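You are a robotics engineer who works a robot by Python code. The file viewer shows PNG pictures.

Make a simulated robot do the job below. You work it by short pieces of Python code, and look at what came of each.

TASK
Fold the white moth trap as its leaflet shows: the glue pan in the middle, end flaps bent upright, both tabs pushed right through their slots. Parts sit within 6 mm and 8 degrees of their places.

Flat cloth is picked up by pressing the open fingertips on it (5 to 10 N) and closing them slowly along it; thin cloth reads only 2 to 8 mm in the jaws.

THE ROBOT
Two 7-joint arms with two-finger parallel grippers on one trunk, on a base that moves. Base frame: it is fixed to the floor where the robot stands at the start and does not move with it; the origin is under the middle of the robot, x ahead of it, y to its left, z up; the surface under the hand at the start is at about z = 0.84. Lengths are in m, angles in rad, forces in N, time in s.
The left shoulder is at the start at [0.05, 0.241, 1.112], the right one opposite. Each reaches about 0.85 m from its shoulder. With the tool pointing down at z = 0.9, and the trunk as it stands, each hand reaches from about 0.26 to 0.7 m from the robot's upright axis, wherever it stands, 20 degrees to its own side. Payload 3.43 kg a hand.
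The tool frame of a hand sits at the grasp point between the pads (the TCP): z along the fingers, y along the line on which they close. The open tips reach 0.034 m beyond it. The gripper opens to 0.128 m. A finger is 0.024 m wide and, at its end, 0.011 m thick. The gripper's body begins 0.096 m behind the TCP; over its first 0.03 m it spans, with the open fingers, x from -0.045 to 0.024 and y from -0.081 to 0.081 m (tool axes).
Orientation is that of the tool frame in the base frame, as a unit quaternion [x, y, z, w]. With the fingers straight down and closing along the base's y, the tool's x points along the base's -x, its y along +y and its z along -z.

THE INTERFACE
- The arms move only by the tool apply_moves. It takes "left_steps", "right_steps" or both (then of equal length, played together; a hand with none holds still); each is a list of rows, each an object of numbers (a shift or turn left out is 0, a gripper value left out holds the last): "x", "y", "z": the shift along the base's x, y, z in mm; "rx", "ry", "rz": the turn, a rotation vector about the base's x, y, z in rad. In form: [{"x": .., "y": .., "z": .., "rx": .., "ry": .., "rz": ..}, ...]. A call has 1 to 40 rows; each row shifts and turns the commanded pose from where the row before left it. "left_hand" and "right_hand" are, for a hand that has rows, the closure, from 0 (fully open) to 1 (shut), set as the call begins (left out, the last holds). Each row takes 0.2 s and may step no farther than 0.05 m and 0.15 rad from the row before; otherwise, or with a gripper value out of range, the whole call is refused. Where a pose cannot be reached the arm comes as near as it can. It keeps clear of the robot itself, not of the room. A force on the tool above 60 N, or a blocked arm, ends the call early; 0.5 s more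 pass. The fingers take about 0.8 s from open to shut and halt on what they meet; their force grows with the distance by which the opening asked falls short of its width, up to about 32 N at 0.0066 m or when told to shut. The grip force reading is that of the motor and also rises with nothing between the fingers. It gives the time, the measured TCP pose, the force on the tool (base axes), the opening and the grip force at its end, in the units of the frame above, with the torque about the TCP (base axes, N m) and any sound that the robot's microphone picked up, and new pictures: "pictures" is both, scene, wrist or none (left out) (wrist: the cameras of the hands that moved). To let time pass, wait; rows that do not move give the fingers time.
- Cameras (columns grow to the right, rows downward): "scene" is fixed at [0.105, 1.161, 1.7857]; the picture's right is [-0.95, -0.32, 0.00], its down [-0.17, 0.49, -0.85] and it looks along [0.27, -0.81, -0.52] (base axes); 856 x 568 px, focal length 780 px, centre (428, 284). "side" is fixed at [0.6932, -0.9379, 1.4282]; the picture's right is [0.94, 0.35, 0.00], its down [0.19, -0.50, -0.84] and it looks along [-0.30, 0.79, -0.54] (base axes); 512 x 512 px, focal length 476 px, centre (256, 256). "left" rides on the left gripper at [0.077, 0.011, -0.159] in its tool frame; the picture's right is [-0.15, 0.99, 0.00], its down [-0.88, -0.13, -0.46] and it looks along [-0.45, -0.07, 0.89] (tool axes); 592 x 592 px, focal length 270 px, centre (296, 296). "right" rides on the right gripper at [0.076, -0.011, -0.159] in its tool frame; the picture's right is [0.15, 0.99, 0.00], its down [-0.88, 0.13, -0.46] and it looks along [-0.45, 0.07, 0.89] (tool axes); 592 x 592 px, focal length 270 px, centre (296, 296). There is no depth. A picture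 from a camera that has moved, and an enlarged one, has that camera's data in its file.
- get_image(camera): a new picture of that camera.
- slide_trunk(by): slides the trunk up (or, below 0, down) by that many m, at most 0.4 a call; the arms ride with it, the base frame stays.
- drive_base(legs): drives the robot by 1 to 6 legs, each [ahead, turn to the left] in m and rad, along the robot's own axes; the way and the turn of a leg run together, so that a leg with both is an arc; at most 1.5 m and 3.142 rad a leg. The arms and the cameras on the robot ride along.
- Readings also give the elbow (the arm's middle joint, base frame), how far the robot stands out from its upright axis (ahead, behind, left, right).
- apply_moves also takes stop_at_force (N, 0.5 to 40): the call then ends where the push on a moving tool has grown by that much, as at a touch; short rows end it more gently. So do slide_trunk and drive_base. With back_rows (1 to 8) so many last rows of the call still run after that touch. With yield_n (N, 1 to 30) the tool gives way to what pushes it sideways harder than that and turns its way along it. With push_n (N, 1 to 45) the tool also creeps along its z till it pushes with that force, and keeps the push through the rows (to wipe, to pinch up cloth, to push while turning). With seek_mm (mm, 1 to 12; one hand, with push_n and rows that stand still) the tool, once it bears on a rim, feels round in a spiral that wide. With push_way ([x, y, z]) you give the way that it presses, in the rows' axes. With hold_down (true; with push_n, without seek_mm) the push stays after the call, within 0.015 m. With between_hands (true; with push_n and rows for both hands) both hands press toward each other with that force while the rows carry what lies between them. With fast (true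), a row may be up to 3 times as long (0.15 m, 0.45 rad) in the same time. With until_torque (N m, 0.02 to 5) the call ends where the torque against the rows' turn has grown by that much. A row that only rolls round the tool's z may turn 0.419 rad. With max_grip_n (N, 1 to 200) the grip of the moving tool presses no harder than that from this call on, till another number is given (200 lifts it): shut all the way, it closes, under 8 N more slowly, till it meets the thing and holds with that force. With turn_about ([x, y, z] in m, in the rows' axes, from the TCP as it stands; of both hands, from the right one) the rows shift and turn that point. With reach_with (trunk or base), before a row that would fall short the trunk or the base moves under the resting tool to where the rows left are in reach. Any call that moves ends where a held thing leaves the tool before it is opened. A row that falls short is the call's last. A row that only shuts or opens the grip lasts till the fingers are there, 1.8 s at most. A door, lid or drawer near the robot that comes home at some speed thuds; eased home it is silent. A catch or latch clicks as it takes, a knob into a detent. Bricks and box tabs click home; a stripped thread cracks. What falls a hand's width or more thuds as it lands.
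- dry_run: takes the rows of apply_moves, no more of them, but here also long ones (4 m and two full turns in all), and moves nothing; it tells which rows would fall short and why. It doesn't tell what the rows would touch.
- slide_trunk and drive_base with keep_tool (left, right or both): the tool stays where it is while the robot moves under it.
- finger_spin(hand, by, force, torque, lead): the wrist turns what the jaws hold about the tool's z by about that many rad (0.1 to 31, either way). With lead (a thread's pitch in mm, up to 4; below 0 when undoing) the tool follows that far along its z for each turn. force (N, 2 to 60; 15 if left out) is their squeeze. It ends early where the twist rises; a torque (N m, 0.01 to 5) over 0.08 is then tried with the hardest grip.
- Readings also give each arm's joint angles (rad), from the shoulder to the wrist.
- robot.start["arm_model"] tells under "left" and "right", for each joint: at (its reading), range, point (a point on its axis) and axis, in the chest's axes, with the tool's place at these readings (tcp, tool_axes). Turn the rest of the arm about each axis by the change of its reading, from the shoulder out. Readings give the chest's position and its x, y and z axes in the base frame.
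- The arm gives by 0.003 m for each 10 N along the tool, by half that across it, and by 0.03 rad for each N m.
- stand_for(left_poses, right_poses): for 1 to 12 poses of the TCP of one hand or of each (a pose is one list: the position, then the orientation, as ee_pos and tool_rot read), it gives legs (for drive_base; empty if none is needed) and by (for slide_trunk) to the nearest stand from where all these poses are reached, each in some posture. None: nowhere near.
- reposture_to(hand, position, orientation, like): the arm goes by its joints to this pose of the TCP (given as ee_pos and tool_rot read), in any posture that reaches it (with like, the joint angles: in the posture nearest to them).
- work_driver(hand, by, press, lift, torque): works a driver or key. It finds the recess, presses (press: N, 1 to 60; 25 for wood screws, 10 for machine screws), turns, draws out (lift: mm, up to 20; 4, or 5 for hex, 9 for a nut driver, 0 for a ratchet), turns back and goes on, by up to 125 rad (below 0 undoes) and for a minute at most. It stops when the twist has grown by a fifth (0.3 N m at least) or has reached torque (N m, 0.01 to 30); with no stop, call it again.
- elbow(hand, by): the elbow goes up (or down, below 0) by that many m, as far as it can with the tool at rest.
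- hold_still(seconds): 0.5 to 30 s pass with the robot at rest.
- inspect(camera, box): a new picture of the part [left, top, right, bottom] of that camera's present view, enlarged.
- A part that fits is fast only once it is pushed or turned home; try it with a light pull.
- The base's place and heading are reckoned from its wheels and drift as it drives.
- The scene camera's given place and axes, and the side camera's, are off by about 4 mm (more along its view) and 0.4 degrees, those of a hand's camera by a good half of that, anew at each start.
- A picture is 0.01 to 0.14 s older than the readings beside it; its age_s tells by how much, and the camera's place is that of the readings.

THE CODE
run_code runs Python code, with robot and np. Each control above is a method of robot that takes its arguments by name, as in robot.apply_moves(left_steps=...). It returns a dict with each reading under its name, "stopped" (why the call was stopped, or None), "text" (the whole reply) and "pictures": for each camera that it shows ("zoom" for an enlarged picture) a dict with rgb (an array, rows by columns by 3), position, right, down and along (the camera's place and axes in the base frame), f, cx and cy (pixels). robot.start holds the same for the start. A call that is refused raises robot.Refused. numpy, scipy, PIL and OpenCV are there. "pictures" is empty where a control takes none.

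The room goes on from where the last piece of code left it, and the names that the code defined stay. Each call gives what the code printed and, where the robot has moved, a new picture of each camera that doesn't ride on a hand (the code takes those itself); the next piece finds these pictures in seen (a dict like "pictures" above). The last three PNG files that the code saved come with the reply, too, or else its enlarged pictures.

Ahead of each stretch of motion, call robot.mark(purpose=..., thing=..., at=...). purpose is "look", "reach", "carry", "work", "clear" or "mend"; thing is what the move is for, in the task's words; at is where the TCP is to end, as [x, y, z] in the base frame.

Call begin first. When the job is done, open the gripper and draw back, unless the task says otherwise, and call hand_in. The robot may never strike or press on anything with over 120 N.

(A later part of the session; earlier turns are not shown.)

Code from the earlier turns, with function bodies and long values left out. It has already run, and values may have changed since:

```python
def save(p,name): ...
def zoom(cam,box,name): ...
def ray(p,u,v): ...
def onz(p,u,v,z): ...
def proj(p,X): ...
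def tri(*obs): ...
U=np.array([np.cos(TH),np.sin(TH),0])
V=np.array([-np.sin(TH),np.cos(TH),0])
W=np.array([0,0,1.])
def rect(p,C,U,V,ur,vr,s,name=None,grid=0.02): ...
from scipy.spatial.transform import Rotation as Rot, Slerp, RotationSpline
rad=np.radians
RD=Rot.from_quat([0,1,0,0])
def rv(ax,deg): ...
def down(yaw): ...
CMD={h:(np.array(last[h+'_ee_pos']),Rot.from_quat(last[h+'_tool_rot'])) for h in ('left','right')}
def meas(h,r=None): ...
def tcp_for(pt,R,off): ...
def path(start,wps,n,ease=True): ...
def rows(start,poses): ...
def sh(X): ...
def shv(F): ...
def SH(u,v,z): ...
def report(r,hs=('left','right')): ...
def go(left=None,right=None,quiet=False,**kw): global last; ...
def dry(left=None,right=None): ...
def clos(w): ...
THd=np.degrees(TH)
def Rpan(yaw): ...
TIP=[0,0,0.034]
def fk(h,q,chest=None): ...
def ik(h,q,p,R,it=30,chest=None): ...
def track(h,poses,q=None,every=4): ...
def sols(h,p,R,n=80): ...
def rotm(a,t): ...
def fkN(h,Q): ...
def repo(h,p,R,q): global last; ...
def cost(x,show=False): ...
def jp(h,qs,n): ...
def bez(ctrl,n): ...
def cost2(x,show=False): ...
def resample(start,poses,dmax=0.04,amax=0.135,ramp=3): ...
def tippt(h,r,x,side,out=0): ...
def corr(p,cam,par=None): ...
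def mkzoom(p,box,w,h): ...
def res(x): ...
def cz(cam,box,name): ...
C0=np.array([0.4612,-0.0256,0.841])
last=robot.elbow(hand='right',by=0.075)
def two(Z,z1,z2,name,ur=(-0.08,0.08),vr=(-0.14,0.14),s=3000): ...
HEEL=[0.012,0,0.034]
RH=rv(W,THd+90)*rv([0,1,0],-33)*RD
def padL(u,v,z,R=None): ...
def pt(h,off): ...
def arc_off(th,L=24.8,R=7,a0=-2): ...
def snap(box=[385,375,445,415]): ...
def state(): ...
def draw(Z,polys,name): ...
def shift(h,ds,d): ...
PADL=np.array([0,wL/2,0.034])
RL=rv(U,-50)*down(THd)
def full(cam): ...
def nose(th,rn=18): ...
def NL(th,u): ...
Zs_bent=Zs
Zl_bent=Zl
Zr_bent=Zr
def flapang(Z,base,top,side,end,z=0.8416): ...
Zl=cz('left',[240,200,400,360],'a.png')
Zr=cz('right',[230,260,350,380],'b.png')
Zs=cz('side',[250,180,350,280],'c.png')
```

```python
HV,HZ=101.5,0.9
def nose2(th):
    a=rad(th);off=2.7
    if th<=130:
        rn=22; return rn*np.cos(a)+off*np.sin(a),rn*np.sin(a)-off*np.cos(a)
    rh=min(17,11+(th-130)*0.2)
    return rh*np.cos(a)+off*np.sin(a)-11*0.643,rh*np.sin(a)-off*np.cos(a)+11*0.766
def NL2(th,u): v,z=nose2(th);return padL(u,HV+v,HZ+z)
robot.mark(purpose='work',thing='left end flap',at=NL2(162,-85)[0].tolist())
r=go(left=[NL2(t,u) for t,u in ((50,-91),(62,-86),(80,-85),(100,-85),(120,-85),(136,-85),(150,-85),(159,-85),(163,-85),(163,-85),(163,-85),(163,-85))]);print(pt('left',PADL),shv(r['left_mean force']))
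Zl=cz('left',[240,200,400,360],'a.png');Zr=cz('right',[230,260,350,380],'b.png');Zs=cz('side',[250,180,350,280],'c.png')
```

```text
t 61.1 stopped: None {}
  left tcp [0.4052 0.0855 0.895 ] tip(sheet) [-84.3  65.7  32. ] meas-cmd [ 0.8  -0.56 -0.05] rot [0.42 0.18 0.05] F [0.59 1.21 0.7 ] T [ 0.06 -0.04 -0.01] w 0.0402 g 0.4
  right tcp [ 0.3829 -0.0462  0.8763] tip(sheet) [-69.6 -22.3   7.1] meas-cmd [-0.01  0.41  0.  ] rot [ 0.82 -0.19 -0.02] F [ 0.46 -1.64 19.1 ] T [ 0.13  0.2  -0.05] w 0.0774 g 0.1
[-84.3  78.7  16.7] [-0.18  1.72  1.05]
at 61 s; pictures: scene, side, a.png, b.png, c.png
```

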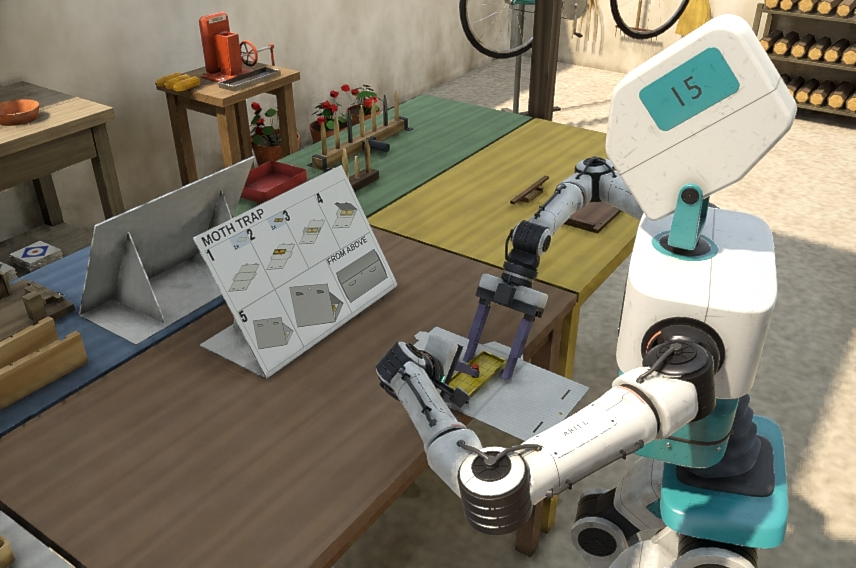

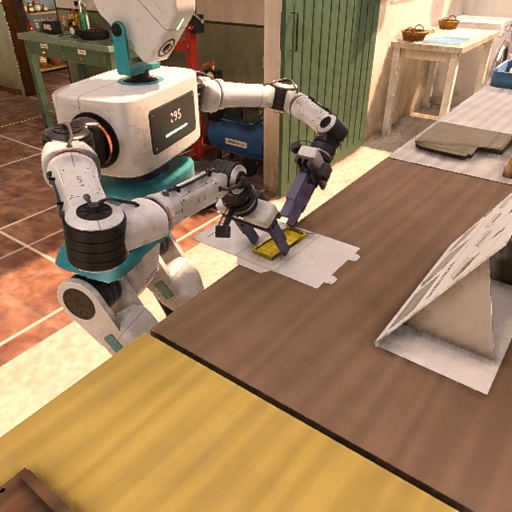

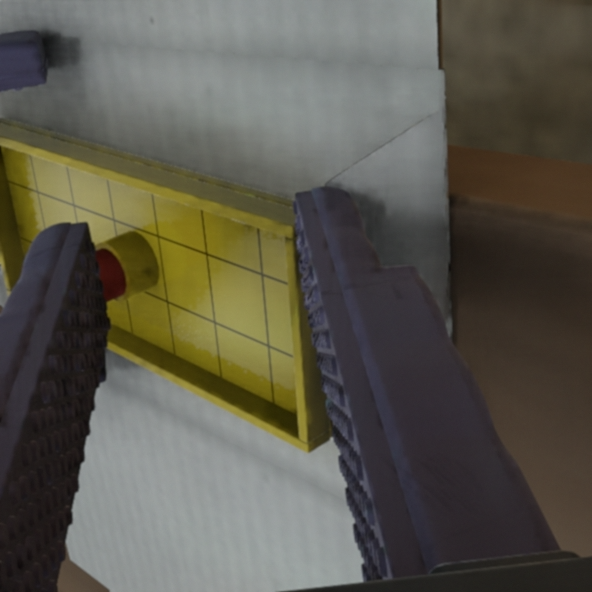

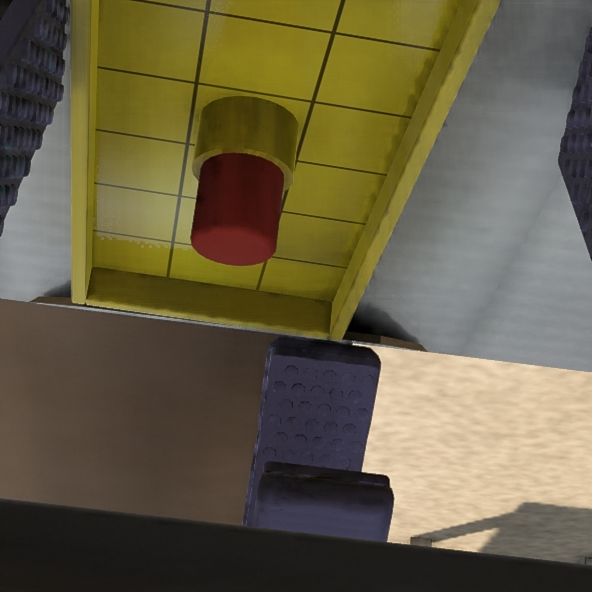

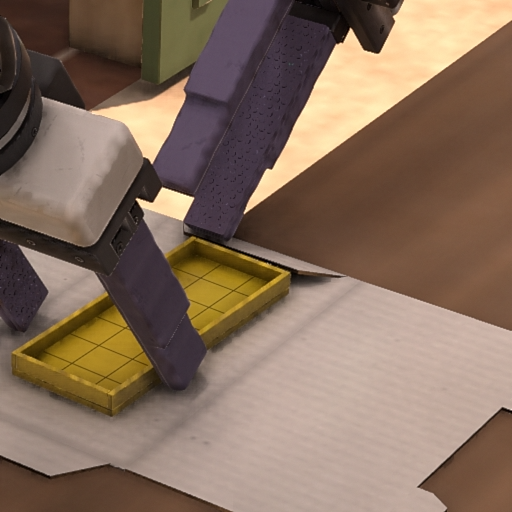

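```python
print('bent',flapang(Zs,(344,277),(296,274),1,1))
robot.mark(purpose='clear',thing='left end flap',at=NL2(60,-85)[0].tolist())
r=go(left=[NL2(t,-85) for t in (156,140,120,100,80,64,58,58)]);print(pt('left',PADL))
Zl=cz('left',[240,200,400,360],'a.png');Zr=cz('right',[230,260,350,380],'b.png');Zs=cz('side',[250,180,350,280],'c.png')
```

```text
bent (np.float64(161.5), np.float64(1.8), array([-16.7, 102.6,   0.6]))
t 62.9 stopped: None {}
  left tcp [0.4146 0.1205 0.8953] tip(sheet) [-84.7 101.8  32.4] meas-cmd [ 0.28 -0.81 -1.  ] rot [0.18 0.04 0.1 ] F [-0.23 -0.27  1.  ] T [-0.05  0.03 -0.03] w 0.0402 g 0.0
  right tcp [ 0.3829 -0.0462  0.8763] tip(sheet) [-69.6 -22.3   7.1] meas-cmd [-0.01  0.41  0.  ] rot [ 0.82 -0.19 -0.02] F [ 0.96 -1.91 19.3 ] T [ 0.12  0.25 -0.03] w 0.0774 g 0.0
[-84.7 114.8  17.1]
at 63 s; pictures: scene, side, a.png, b.png, c.png
```

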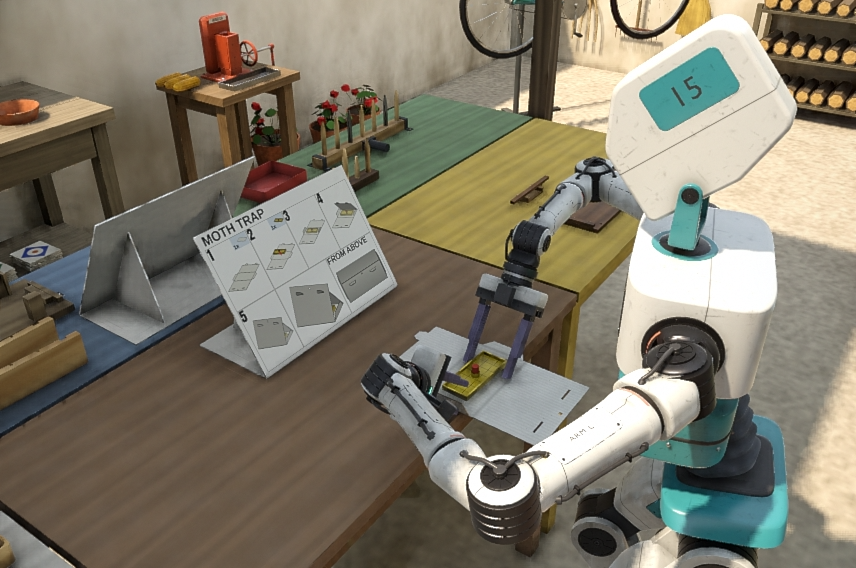

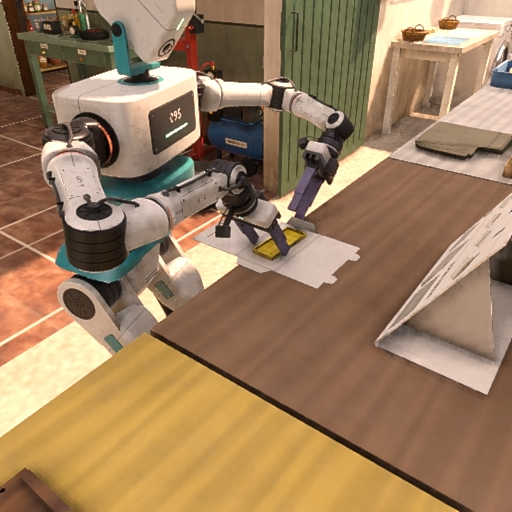

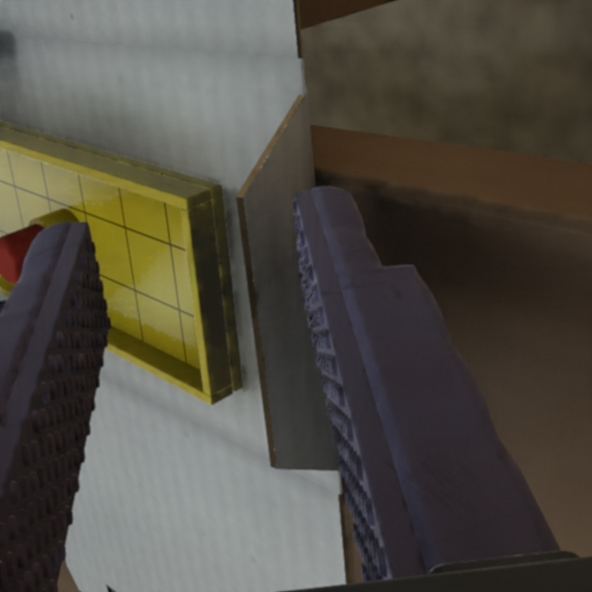

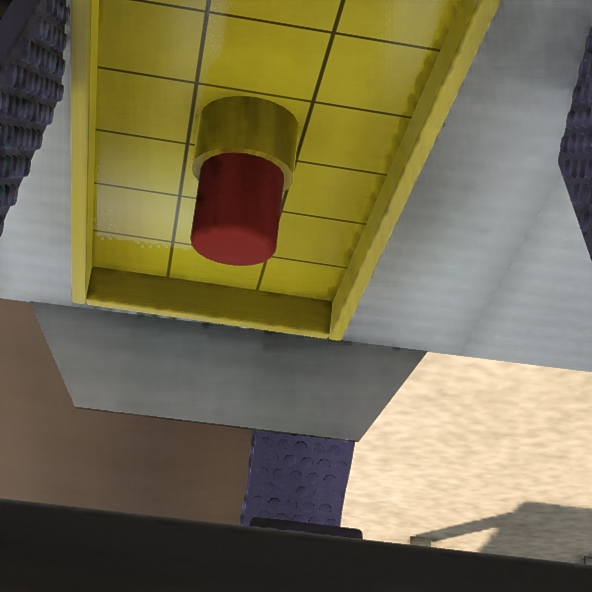

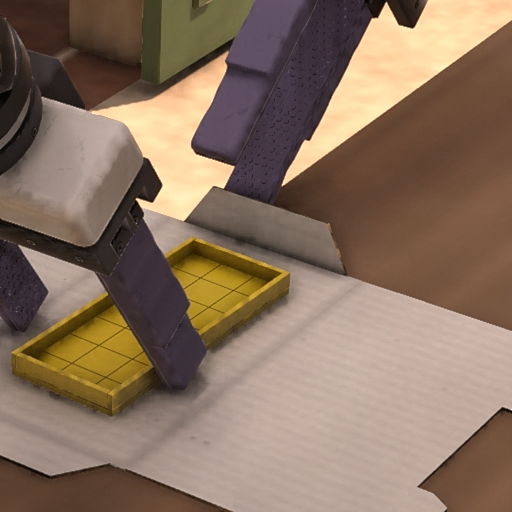

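```python
print('rest',flapang(Zs,(346,276),(327,224),1,1),flapang(Zs,(184,222),(213,187),1,-1),flapang(Zl,(301,94),(237,196),1,-1))
a=sh(tri((Zs,213,187),(Zr,360,441),(Zl,237,196))[0]);b=sh(tri((Zs,184,222),(Zr,427,352),(Zl,301,94))[0]);print(a,b,np.degrees(np.arctan2(a[2]-b[2],a[1]-b[1])))
```

```text
rest (np.float64(85.0), np.float64(3.0), array([-16.5, 104. ,   0.6])) (np.float64(85.5), np.float64(2.1), array([-110.4,  104. ,    0.6])) (np.float64(80.5), np.float64(2.0), array([-109.9,  102.4,    0.6]))
[-96.8 106.   23.4] [-111.2  102.8    0.4] 82.07926009835893
at 63 s; pictures: none, as the robot has not moved
```

```python
robot.mark(purpose='work',thing='left end flap',at=NL2(178,-85)[0].tolist())
r=go(left=[NL2(t,-85) for t in (70,90,112,134,152,166,174,178,178,178,178)]);print(pt('left',PADL),shv(r['left_mean force']))
Zsb=cz('side',[250,180,350,280],'b.png')
robot.mark(purpose='clear',thing='left end flap',at=NL2(60,-85)[0].tolist())
r=go(left=[NL2(t,-85) for t in (170,154,134,112,92,76,66,66)]);print(pt('left',PADL))
Zr=cz('right',[230,260,350,380],'d.png');Zl=cz('left',[240,200,400,360],'a.png');Zs=cz('side',[250,180,350,280],'c.png');save(Zsb,'b.png')
```

```text
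t 65.2 stopped: None {}
  left tcp [0.4039 0.0837 0.8903] tip(sheet) [-84.9  63.5  27.3] meas-cmd [ 0.04 -1.22 -0.49] rot [0.22 0.05 0.11] F [0.07 0.12 1.1 ] T [-0.02 -0.01  0.01] w 0.0404 g 0.0
  right tcp [ 0.3828 -0.0462  0.8763] tip(sheet) [-69.7 -22.3   7.1] meas-cmd [-0.11  0.38  0.  ] rot [ 0.82 -0.19 -0.02] F [ 0.2  -1.09 19.6 ] T [ 0.12  0.2  -0.04] w 0.0774 g 0.0
[-85.   76.5  12.1] [-0.05  0.75  1.5 ]
t 66.9 stopped: None {}
  left tcp [0.4144 0.1186 0.8977] tip(sheet) [-84.4 100.   34.8] meas-cmd [ 0.61 -0.16 -0.38] rot [0.18 0.04 0.1 ] F [ 1.4  -0.54  0.1 ] T [-0.01 -0.    0.  ] w 0.0401 g 0.2
  right tcp [ 0.3828 -0.0461  0.8763] tip(sheet) [-69.7 -22.2   7.1] meas-cmd [-0.14  0.48  0.  ] rot [ 0.82 -0.19 -0.02] F [-0.11 -1.8  19.8 ] T [0.13 0.23 0.01] w 0.0774 g 0.0
[-84.4 112.9  19.5]
at 67 s; pictures: scene, side, a.png, c.png, b.png
```

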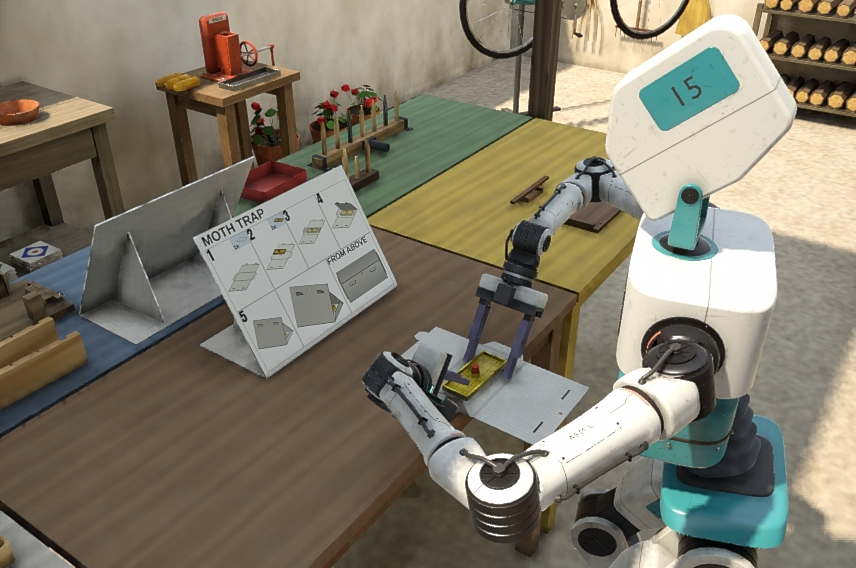

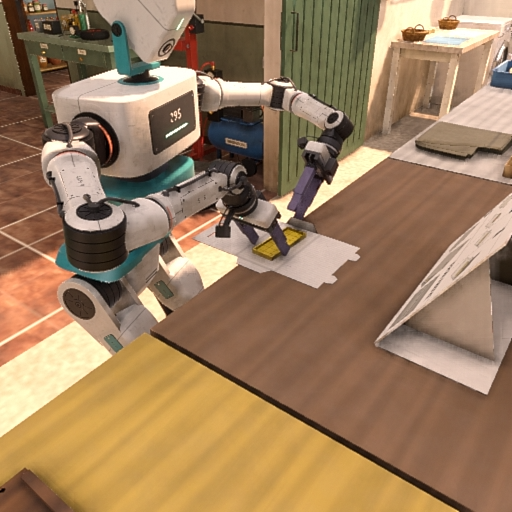

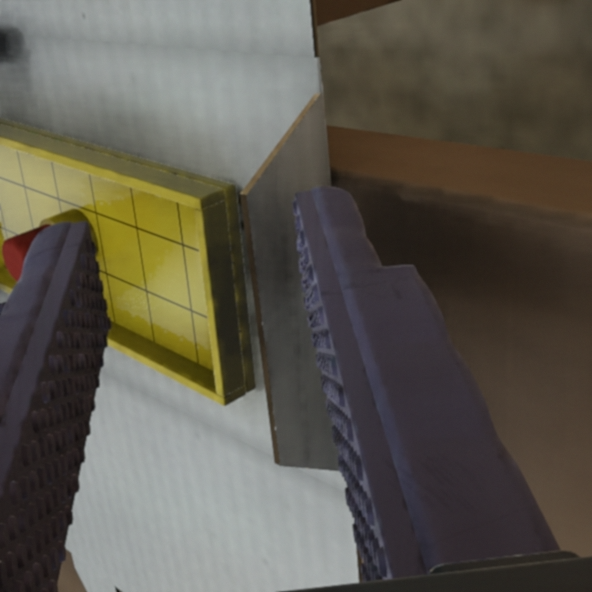

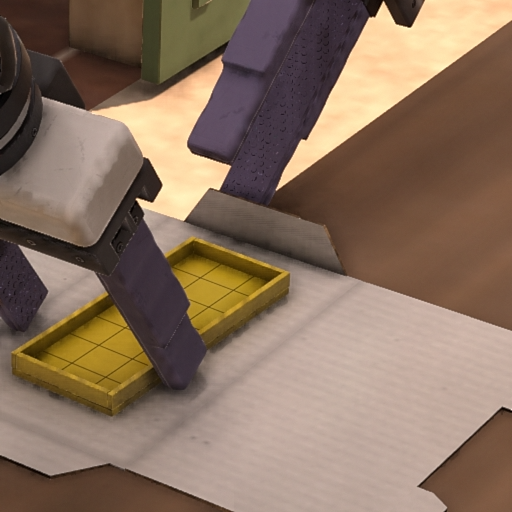

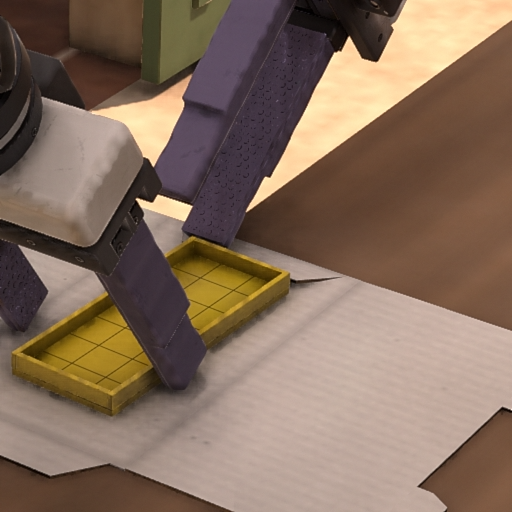

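```python
print('bent',flapang(Zsb,(343,277),(294,283),1,1))
print('rest',flapang(Zs,(346,276),(324,226),1,1),flapang(Zs,(184,222),(209,189),1,-1),flapang(Zl,(318,93),(239,192),1,-1))
a=sh(tri((Zs,209,189),(Zl,239,192))[0]);b=sh(tri((Zs,184,222),(Zl,318,93))[0]);print(a,b,np.degrees(np.arctan2(a[2]-b[2],a[1]-b[1])))
print(last['text'])
```

```text
bent (np.float64(172.5), np.float64(2.4), array([-17.1, 102.3,   0.6]))
rest (np.float64(92.0), np.float64(2.9), array([-16.5, 104. ,   0.6])) (np.float64(94.0), np.float64(1.5), array([-110.4,  104. ,    0.6])) (np.float64(91.0), np.float64(3.2), array([-109.3,  102.9,    0.6]))
[-95.3 102.3  24.7] [-109.7  103.3    1.1] 92.42633583160236
time_s: 66.9
left_ee_pos: [0.4144, 0.1186, 0.8977]
left_tool_rot: [0.124, 0.898, -0.417, -0.058]
left_wrist_force: [1.2, -0.9, 0.1]
left_ft_torque: [-0.01, 0.0, 0.0]
left_grip_width: 0.0401
left_grasp_force: 0.2
left_joint angles: [1.332, 0.974, -1.442, 1.752, 2.244, -1.168, 0.304]
left_elbow: [0.2379, 0.4831, 1.0649]
right_ee_pos: [0.3828, -0.0461, 0.8763]
right_tool_rot: [-0.577, 0.763, 0.174, 0.233]
right_wrist_force: [-0.6, -1.7, 19.8]
right_still pressing with: 20
right_ft_torque: [0.19, 0.19, 0.01]
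right_grip_width: 0.0774
right_grasp_force: 0.0
right_joint angles: [1.466, 0.852, -1.588, 2.224, 1.4, -0.949, 0.098]
right_elbow: [0.2698, -0.4639, 1.0834]
left joints allow a turn about the tool's z of: [3.491, -3.142]
trunk travel left (down, up): [-0.28, 0.121]
robot x, y, heading: [-0.0018, -0.0016, -0.005]
stands out: [0.515, 0.28, 0.552, 0.52]
chest position: [-0.0008, -0.0007, 1.1086]
chest axes: [[1.0, 0.0, 0.0012], [0.0, 1.0, 0.0], [-0.0012, 0.0, 1.0]]
at 67 s; pictures: none, as the robot has not moved
```

```python
US=-63.0
LH=rv(W,THd-90)*rv([0,1,0],-33)*RD
def heelL(u,v,z,R=None): R=R or LH; return (tcp_for(SH(u,v,z),R,HEEL),R)
def heelR(u,v,z,R=None): R=R or RH; return (tcp_for(SH(u,v,z),R,HEEL),R)
wR=0.040;PADR=np.array([0,-wR/2,0.034]);RR=rv(U,50)*down(THd)
def padR(u,v,z,R=None): R=R or RR; return (tcp_for(SH(u,v,z),R,PADR),R)
def mid(Ra,Rb,s): return Slerp([0,1],Rot.concatenate([Ra,Rb]))(s)
def tipat(u,v,z,R): return (tcp_for(SH(u,v,z),R,TIP),R)
pL=path(CMD['left'],[padL(-83,118,48),tipat(-70,85,80,mid(RL,LH,0.5)),heelL(US,42,35),heelL(US,33,3)],18)
pR=path(CMD['right'],[heelR(-70,-36,38),tipat(-85,-90,75,mid(RH,RR,0.5)),padR(-106,-134,32),padR(-108,-134,22)],18)
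def fingers(p,R,w):
    return np.array([sh(p+R.apply([x,s*(w/2+o),0.034])) for s in (-1,1) for x in (-.012,.012) for o in (0,.011)])
for i in range(0,18,2):
    f=fingers(*pL[i],min(0.082,0.04+0.03*i));g_=fingers(*pR[i],0.078);print(i,f.min(0),f.max(0),'|',g_.min(0),g_.max(0))
dry(left=pL,right=pR);track('left',pL,every=18);track('right',pR,every=18)
```

```text
0 [-96.4  82.2  22.2] [-72.4 122.1  69.7] | [-119.7  -33.5   10.8] [-19.7 -13.4  23.8]
2 [-94.5  71.7  26.4] [-69.7 138.8 106.2] | [-120.1  -36.4   38.9] [-20.  -16.2  52. ]
4 [-97.8  67.6  34.7] [-59.6 137.9 114.5] | [-123.   -51.6   48.1] [-21.1 -24.6  67.8]
6 [-107.6   59.3   42. ] [-41.  131.5 117.1] | [-127.8  -84.7   49.6] [-26.1 -39.7  87.8]
8 [-115.3   52.1   48.9] [-24.5 117.2 111. ] | [-128.9 -117.5   45.7] [-38.4 -56.  103.5]
10 [-119.    44.3   52.4] [-14.5  93.2  94.7] | [-125.3 -135.8   38.9] [-54.9 -66.7 109.4]
12 [-117.4   35.2   49.3] [-11.3  64.4  71.1] | [-117.6 -146.8   29.3] [-73.8 -78.1 105.8]
14 [-115.2   24.3   38.1] [-11.1  44.7  51.4] | [-115.  -151.5   18.4] [-87.6 -86.2  95.2]
16 [-115.    15.3   13.3] [-11.   35.4  26.4] | [-118.3 -153.3    8.3] [-94.3 -89.1  84.9]
every row is in reach
17 [ 1.34  0.66 -1.38  1.81  1.8  -1.23 -0.78] 0.0 [0.2996 0.4162 1.0545]
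17 [ 1.34  1.5  -1.6   2.48  1.76 -0.62  1.04] 0.0 [ 0.0903 -0.5497  1.0986]
at 67 s; pictures: scene, side
```

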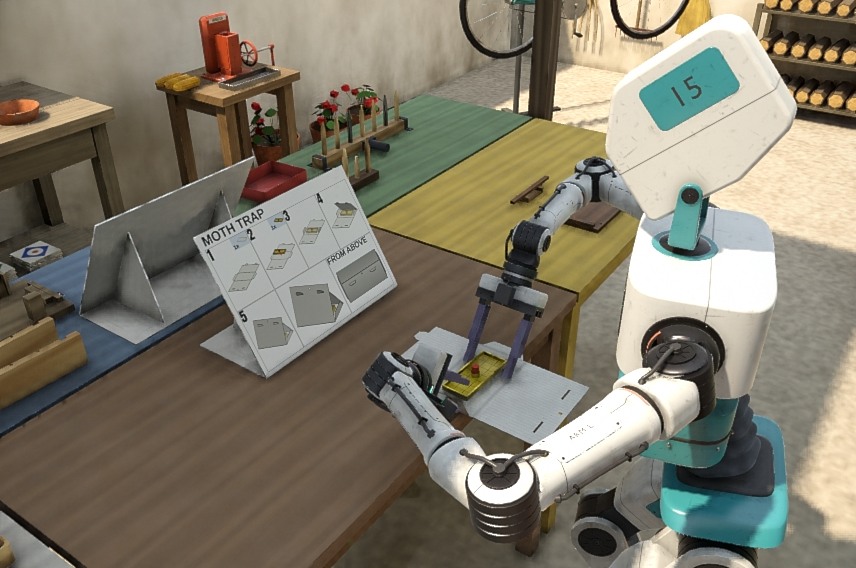

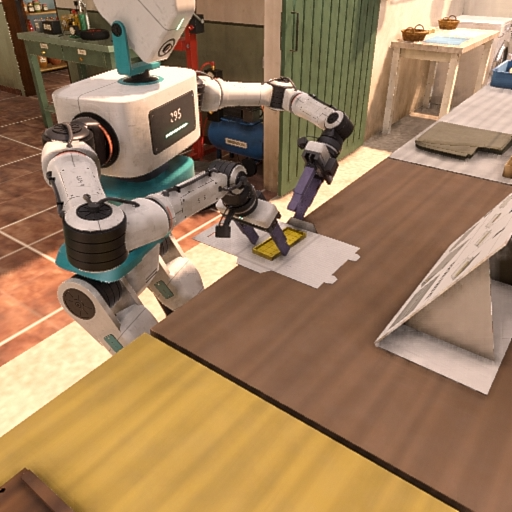

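```python
CMD['right']=(meas('right')[0]-[0,0,0.008],RH)
pR=path(CMD['right'],[heelR(-69,-35,38),tipat(-85,-90,78,mid(RH,RR,0.5)),padR(-108,-134,36)],18)
robot.mark(purpose='reach',thing='moth trap floor (hold down) and right end flap',at=pL[-1][0].tolist())
r=go(left=pL,right=pR,left_hand=clos(0.082));print(pt('left',HEEL),pt('right',PADR),r['right_joint angles'],r['left_joint angles'])
Zl=full('left');Zr=full('right')
rect(Zl,np.r_[C0[:2],0.8415],U,V,(-0.22,0.12),(-0.16,0.14),2500,'a.png');rect(Zr,np.r_[C0[:2],0.8415],U,V,(-0.22,0.12),(-0.16,0.14),2500,'b.png');
```

```text
Traceback (most recent call last):
  File "code55", line 4, in <module>
    r=go(left=pL,right=pR,left_hand=clos(0.082));print(pt('left',HEEL),pt('right',PADR),r['right_joint angles'],r['left_joint angles'])
  File "code11", line 43, in go
    r=robot.apply_moves(**a,**kw); last=r
Refused: row 7 steps farther than a row can; nothing moved
at 67 s; pictures: scene, side
```

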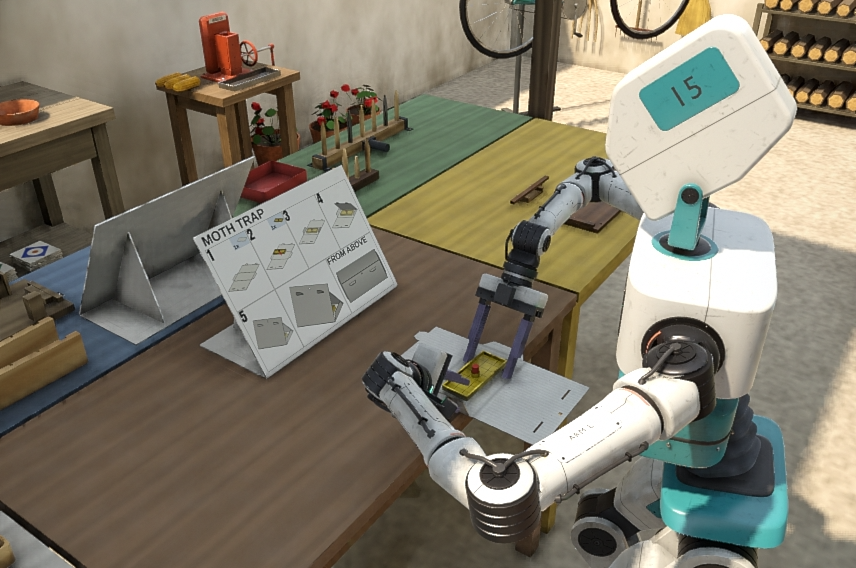

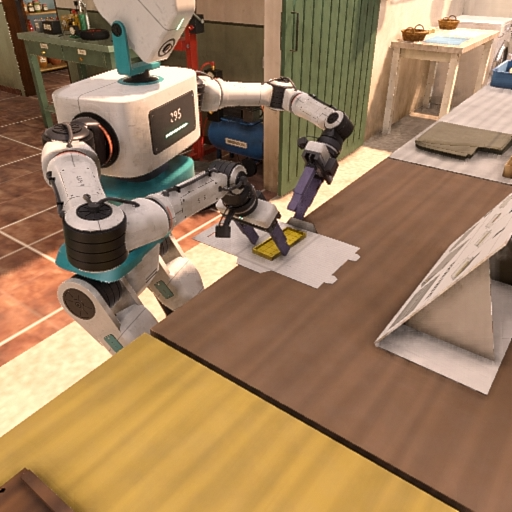

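```python
def pad_to(a,n): return a+[a[-1]]*(n-len(a))
def both(sl,wl,sr,wr,n0=4,dmax=0.045):
    for n in range(n0,41):
        a,b=path(sl,wl,n),path(sr,wr,n)
        ok=all(np.linalg.norm([q['x'],q['y'],q['z']])<dmax*1000 and np.linalg.norm([q['rx'],q['ry'],q['rz']])<0.147 for q in rows(sl,a)+rows(sr,b))
        if ok: return a,b
def one(s,w,n0=3,dmax=0.045): return both(s,w,s,w,n0,dmax)[0]
r=go(left=[padL(-85,114,26),padL(-84,116,37),padL(-83,118,48)],right=[heelR(-69,-33,5),heelR(-69,-34,22),heelR(-69,-37,42)])
pL,pR=both(CMD['left'],[tipat(-70,85,80,mid(RL,LH,0.5)),heelL(US,42,35),heelL(US,33,3)],CMD['right'],[tipat(-85,-90,75,mid(RH,RR,0.5)),padR(-108,-134,22)]);print(len(pL))
r=go(left=pL,right=pR,left_hand=clos(0.082),right_hand=clos(wR));print(pt('left',HEEL),pt('right',PADR),r['right_joint angles'],r['left_joint angles'])
Zl=full('left');Zr=full('right')
rect(Zl,np.r_[C0[:2],0.8415],U,V,(-0.22,0.12),(-0.16,0.14),2500,'a.png');rect(Zr,np.r_[C0[:2],0.8415],U,V,(-0.22,0.12),(-0.16,0.14),2500,'b.png');
```

```text
t 68.5 stopped: None {}
  left tcp [0.4164 0.1206 0.9273] tip(sheet) [-83.  102.5  64.3] meas-cmd [-0.01 -2.78  1.12] rot [0.31 0.22 0.16] F [-0.54  0.06  0.1 ] T [-0.02 -0.03 -0.01] w 0.0401 g 0.1
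  right tcp [ 0.3805 -0.0492  0.9163] tip(sheet) [-71.1 -26.3  46.7] meas-cmd [-2.19  0.72 -1.75] rot [-0.13 -0.07 -0.03] F [-0.03 -0.63  0.1 ] T [-0.   -0.02  0.01] w 0.0776 g 0.1
22
t 73.4 stopped: None {}
  left tcp [0.4127 0.0304 0.8776] tip(sheet) [-61.9  22.2   8.1] meas-cmd [ 1.05 -0.82 -1.45] rot [0.07 0.1  0.39] F [ 0.32 -0.01 -0.1 ] T [-0.    0.01  0.03] w 0.0822 g 0.1
  right tcp [ 0.315  -0.1369  0.898 ] tip(sheet) [-110.4 -120.9   35.2] meas-cmd [-2.26  0.2  -2.18] rot [0.17 0.11 0.15] F [ 0.01 -0.41 -0.7 ] T [0.03 0.02 0.  ] w 0.0397 g 0.0
[-61.9  32.2   1.5] [-110.4 -133.7   19.9] [1.274, 1.508, -1.541, 2.484, 1.759, -0.613, 1.031] [1.358, 0.665, -1.401, 1.815, 1.805, -1.216, -0.764]
at 73 s; pictures: scene, side, a.png, b.png
```

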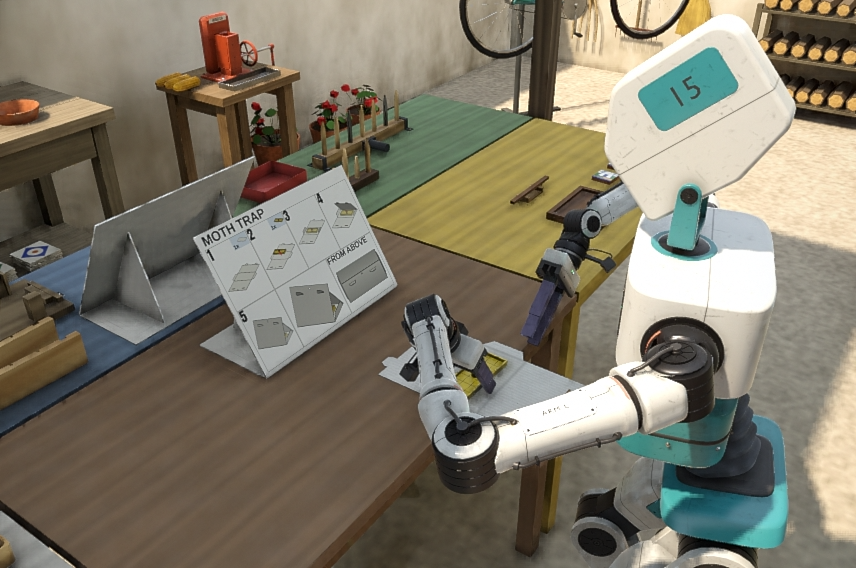

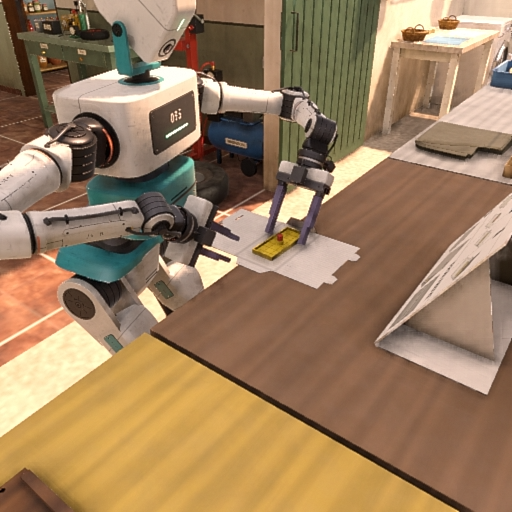

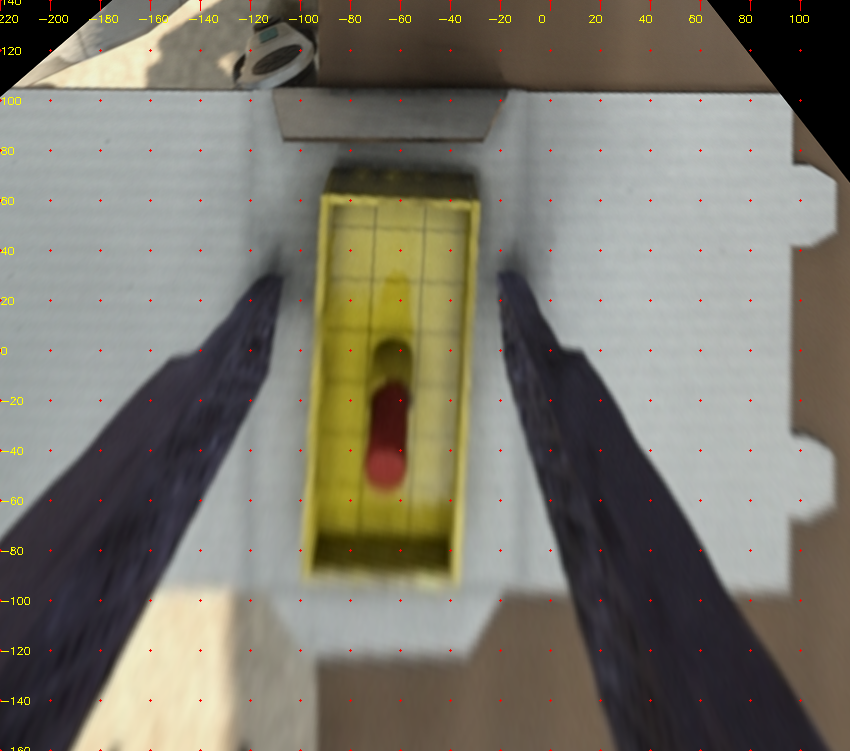

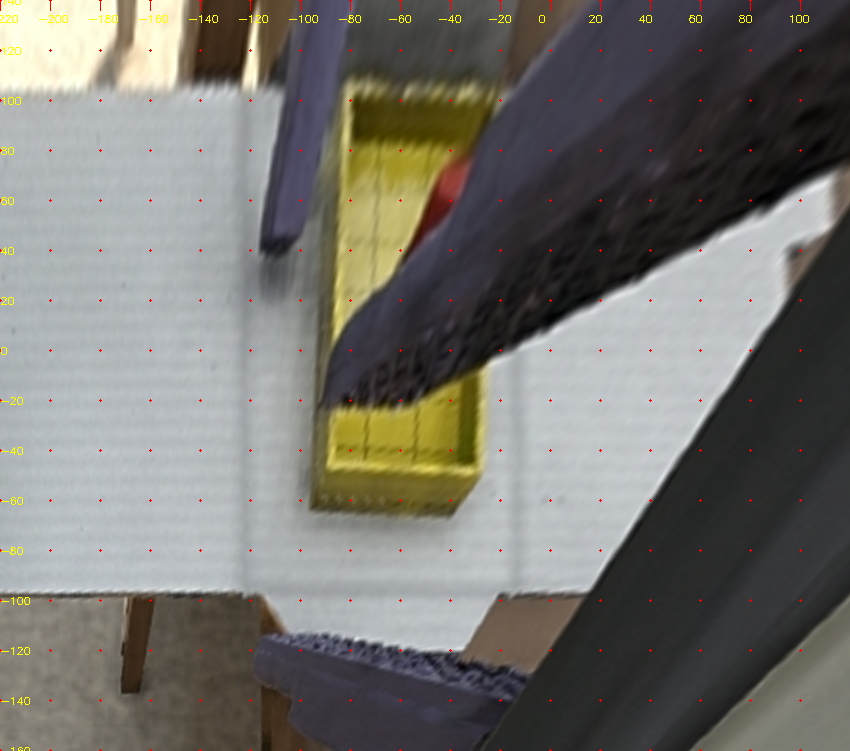

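```python
robot.mark(purpose='work',thing='moth trap floor (hold down)',at=CMD['left'][0].tolist())
r=go(left=[CMD['left']]*4,push_n=18,push_way=[0,0,-1],hold_down=True);print(pt('left',HEEL))
CMD['right']=(CMD['right'][0]+(-2.0*U-1.8*W)/1000,RR)
HVR=-97.8
def NR(th,u): v,z=nose(th);return padR(u,HVR+1-v,z)
def NR2(th,u): v,z=nose2(th);return padR(u,HVR-v,0.9+z)
robot.mark(purpose='reach',thing='right end flap',at=padR(-109,-114,-9)[0].tolist())
r=go(right=[padR(-109.3,-133,12),padR(-109.3,-131,5),padR(-109.3,-127,-2),padR(-109.3,-121,-8),padR(-109.3,-115,-10),padR(-109.3,-113.5,-9)],stop_at_force=4);print(pt('right',PADR))
if not r['stopped']:
    robot.mark(purpose='work',thing='right end flap',at=NR2(178,-88)[0].tolist())
    r=go(right=[NR(t,u) for t,u in ((0,-109),(8,-109),(16,-108.5),(24,-108))]);print(pt('right',PADR))
Zr=cz('right',[190,200,350,360],'a.png');Zs=cz('side',[215,215,305,305],'b.png');Zc=cz('scene',[470,315,560,375],'c.png')
```

```text
t 74.3 stopped: None {}
  left tcp [0.4128 0.0311 0.8771] tip(sheet) [-61.9  22.7   7.7] meas-cmd [ 0.96 -0.12 -1.95] rot [-0.33 -0.02  0.5 ] F [-2.23  2.38 17.1 ] T [-0.05  0.12 -0.02] w 0.0819 g 0.1
  right tcp [ 0.3141 -0.1373  0.8991] tip(sheet) [-111.1 -121.6   36.3] meas-cmd [-3.02 -0.43 -1.08] rot [ 0.04 -0.06  0.22] F [-0.08  0.29  0.2 ] T [-0.04 -0.    0.01] w 0.0397 g 0.0
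[-62.   32.7   1.1]
t 76.4 stopped: None {}
  left tcp [0.413  0.0309 0.8771] tip(sheet) [-61.6  22.5   7.7] meas-cmd [ 0.25 -0.14  0.  ] rot [-0.39 -0.1   0.52] F [-3.1   2.86 17.3 ] T [-0.06  0.18 -0.01] w 0.0819 g 0.2
  right tcp [ 0.3199 -0.1174  0.8684] tip(sheet) [-110.9 -100.8    5.6] meas-cmd [-1.57 -0.2  -0.78] rot [ 0.04 -0.06  0.22] F [-0.1  -0.03 -0.6 ] T [0.01 0.   0.02] w 0.0397 g 0.1
[-110.9 -113.7   -9.8]
t 77.5 stopped: None {}
  left tcp [0.4132 0.0307 0.8771] tip(sheet) [-61.3  22.4   7.7] meas-cmd [ 0.49 -0.28  0.  ] rot [-0.31 -0.12  0.7 ] F [-0.79  2.06 17.2 ] T [-0.1   0.12  0.05] w 0.0819 g 0.1
  right tcp [ 0.3212 -0.1185  0.8827] tip(sheet) [-109.5 -101.6   19.8] meas-cmd [-1.32 -0.68  0.45] rot [-0.21  0.16  0.2 ] F [-2.13 -1.64 -1.8 ] T [-0.08  0.06  0.03] w 0.0401 g 0.9
[-109.5 -114.5    4.5]
at 78 s; pictures: scene, side, a.png, b.png, c.png
```

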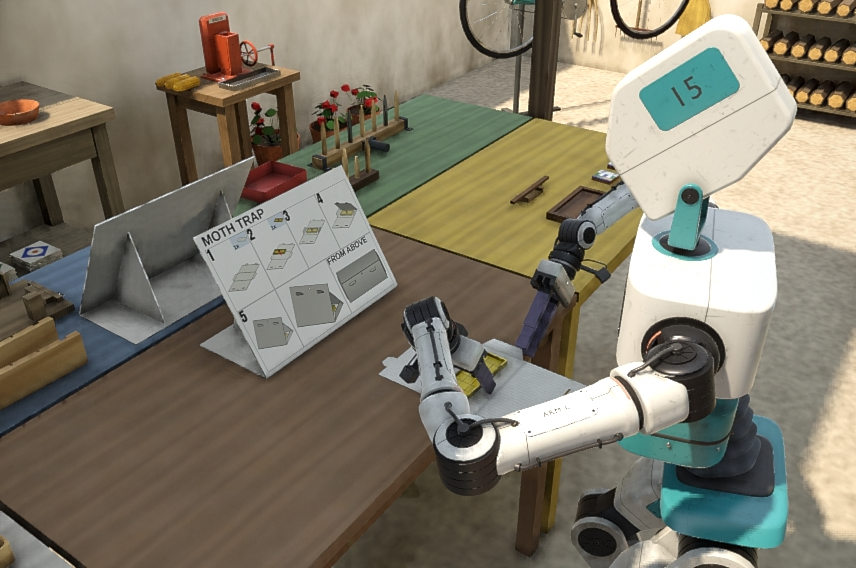

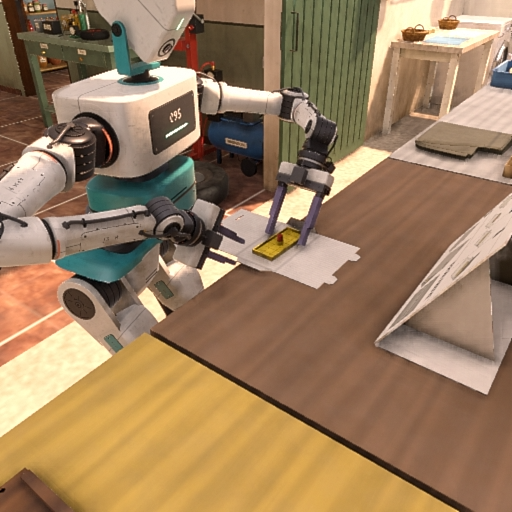

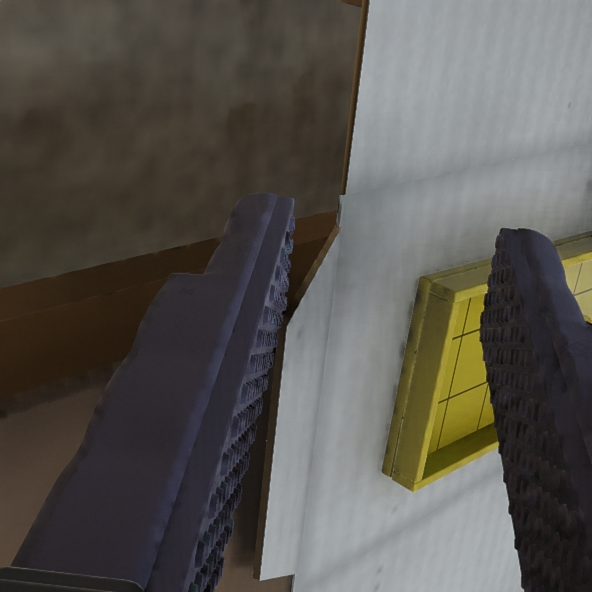

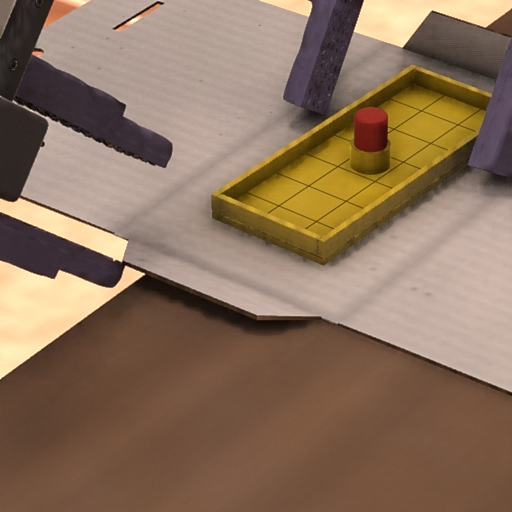

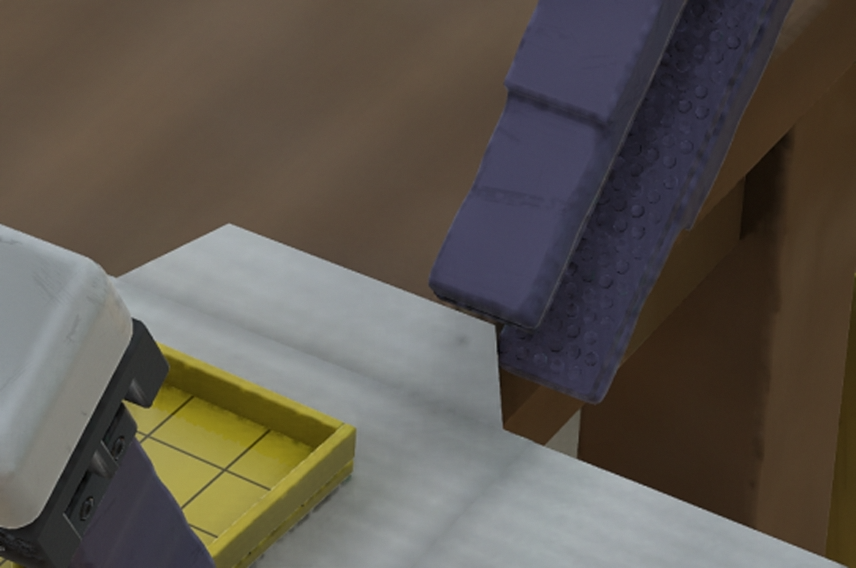

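```python
ps=[NR(t,u) for t,u in ((27,-106),(33,-105),(40,-104),(48,-101))]+[NR2(t,u) for t,u in ((62,-97),(80,-93),(100,-90),(120,-88),(136,-87),(152,-87),(166,-87),(174,-87),(178,-87),(178,-87),(178,-87),(178,-87))]
r=go(right=ps);print(pt('right',PADR),shv(r['right_mean force']))
Zrb=cz('right',[190,200,350,360],'a.png');Zsb=cz('side',[215,215,305,305],'b.png');Zcb=cz('scene',[470,315,560,375],'c.png')
```

```text
t 80.8 stopped: None {}
  left tcp [0.4134 0.0301 0.8772] tip(sheet) [-60.8  21.8   7.8] meas-cmd [ 0.85 -0.8   0.1 ] rot [-0.48 -0.23  0.97] F [-0.02  2.28 19.  ] T [-0.12  0.2   0.17] w 0.0819 g 0.1
  right tcp [ 0.3531 -0.0861  0.8915] tip(sheet) [-87.5 -61.7  28.6] meas-cmd [-0.48 -0.69  0.71] rot [-0.18 -0.04  0.1 ] F [-0.55 -1.72  0.7 ] T [-0.06 -0.02  0.01] w 0.0397 g 0.0
[-87.5 -74.6  13.3] [ 0.17 -1.48  1.11]
at 81 s; pictures: scene, side, a.png, b.png, c.png
```

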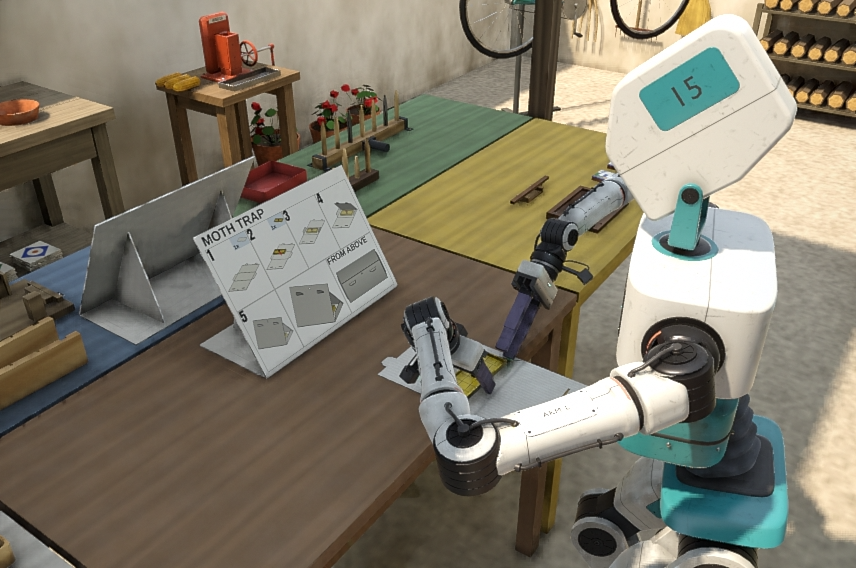

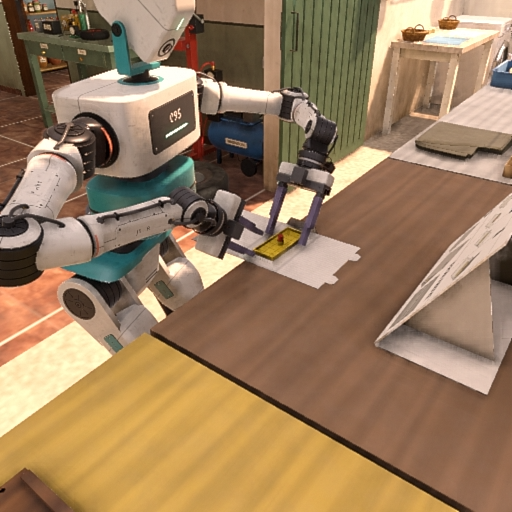

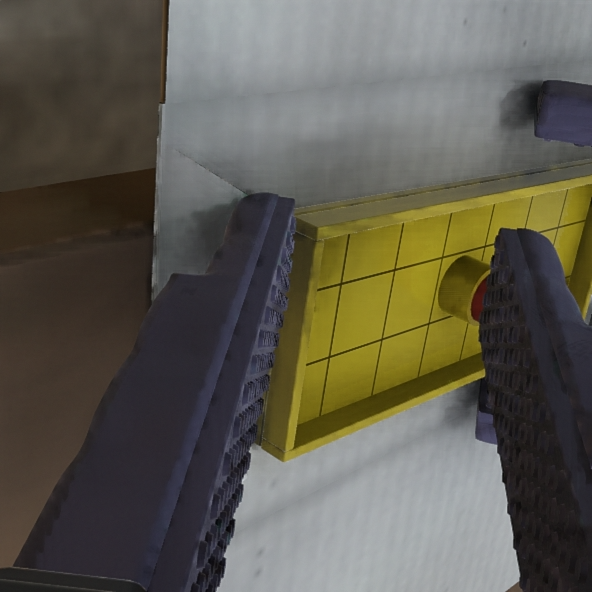

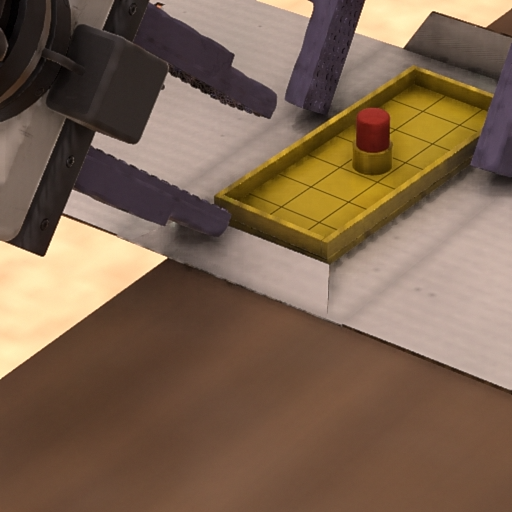

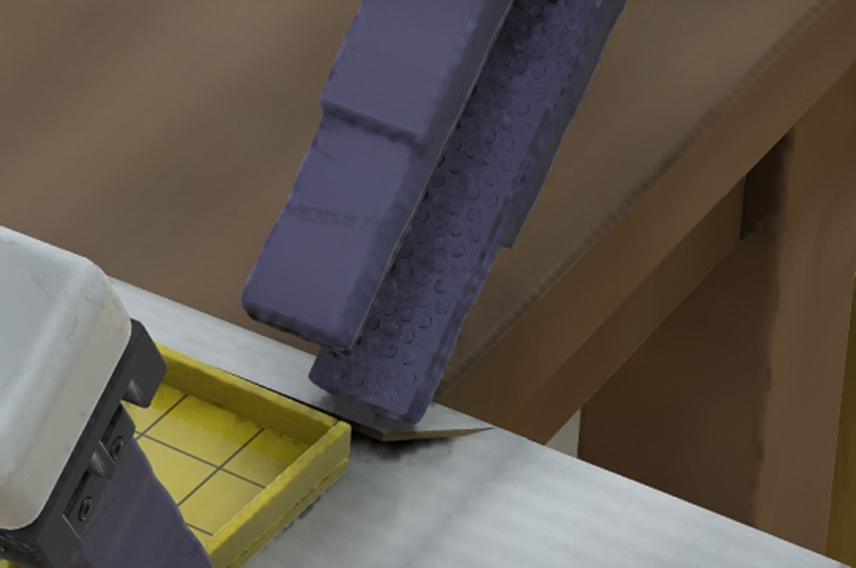

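```python
print(flapang(Zcb,(484,433),(383,441),-1,-1))
p,R=CMD['right']
r=go(right=[(p-[0,0,0.0018],R)]*4);print(pt('right',PADR),shv(r['right_mean force']))
Zcb=cz('scene',[470,315,560,375],'d.png')
robot.mark(purpose='clear',thing='right end flap',at=NR2(60,-85)[0].tolist())
r=go(right=[NR2(t,-87) for t in (170,154,134,112,92,76,64)]+[padR(-85,-118,22)]);print(pt('right',PADR))
Zr=cz('right',[210,200,370,360],'a.png');Zs=cz('side',[215,215,305,305],'b.png');Zc=cz('scene',[470,315,560,375],'c.png')
```

```text
(np.float64(163.5), np.float64(12.7), array([-105.9,  -96.3,    0.6]))
t 81.7 stopped: None {}
  left tcp [0.4134 0.0301 0.8772] tip(sheet) [-60.8  21.8   7.8] meas-cmd [ 0.85 -0.8   0.1 ] rot [-0.48 -0.23  0.97] F [-0.29  1.37 18.9 ] T [-0.08  0.16  0.16] w 0.0819 g 0.0
  right tcp [ 0.3534 -0.0857  0.8893] tip(sheet) [-87.3 -61.2  26.5] meas-cmd [-0.3  -0.23  0.31] rot [ 0.03 -0.01  0.11] F [-0.82 -0.03  1.7 ] T [-0.02  0.03  0.  ] w 0.0395 g 0.0
[-87.3 -74.   11.1] [-0.34  0.11  1.72]
t 84.5 stopped: None {}
  left tcp [0.4134 0.03   0.8772] tip(sheet) [-60.8  21.7   7.9] meas-cmd [ 0.88 -0.89  0.1 ] rot [-0.54 -0.19  0.88] F [-0.2   1.09 18.5 ] T [-0.08  0.17  0.14] w 0.0819 g 0.0
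  right tcp [ 0.3441 -0.129   0.8995] tip(sheet) [ -84.4 -105.4   36.7] meas-cmd [ 0.58 -0.25 -0.68] rot [ 0.08 -0.06 -0.05] F [-0.14 -0.98 -0.7 ] T [0.05 0.   0.02] w 0.0397 g 0.1
[ -84.4 -118.2   21.3]
at 85 s; pictures: scene, side, a.png, b.png, c.png
```

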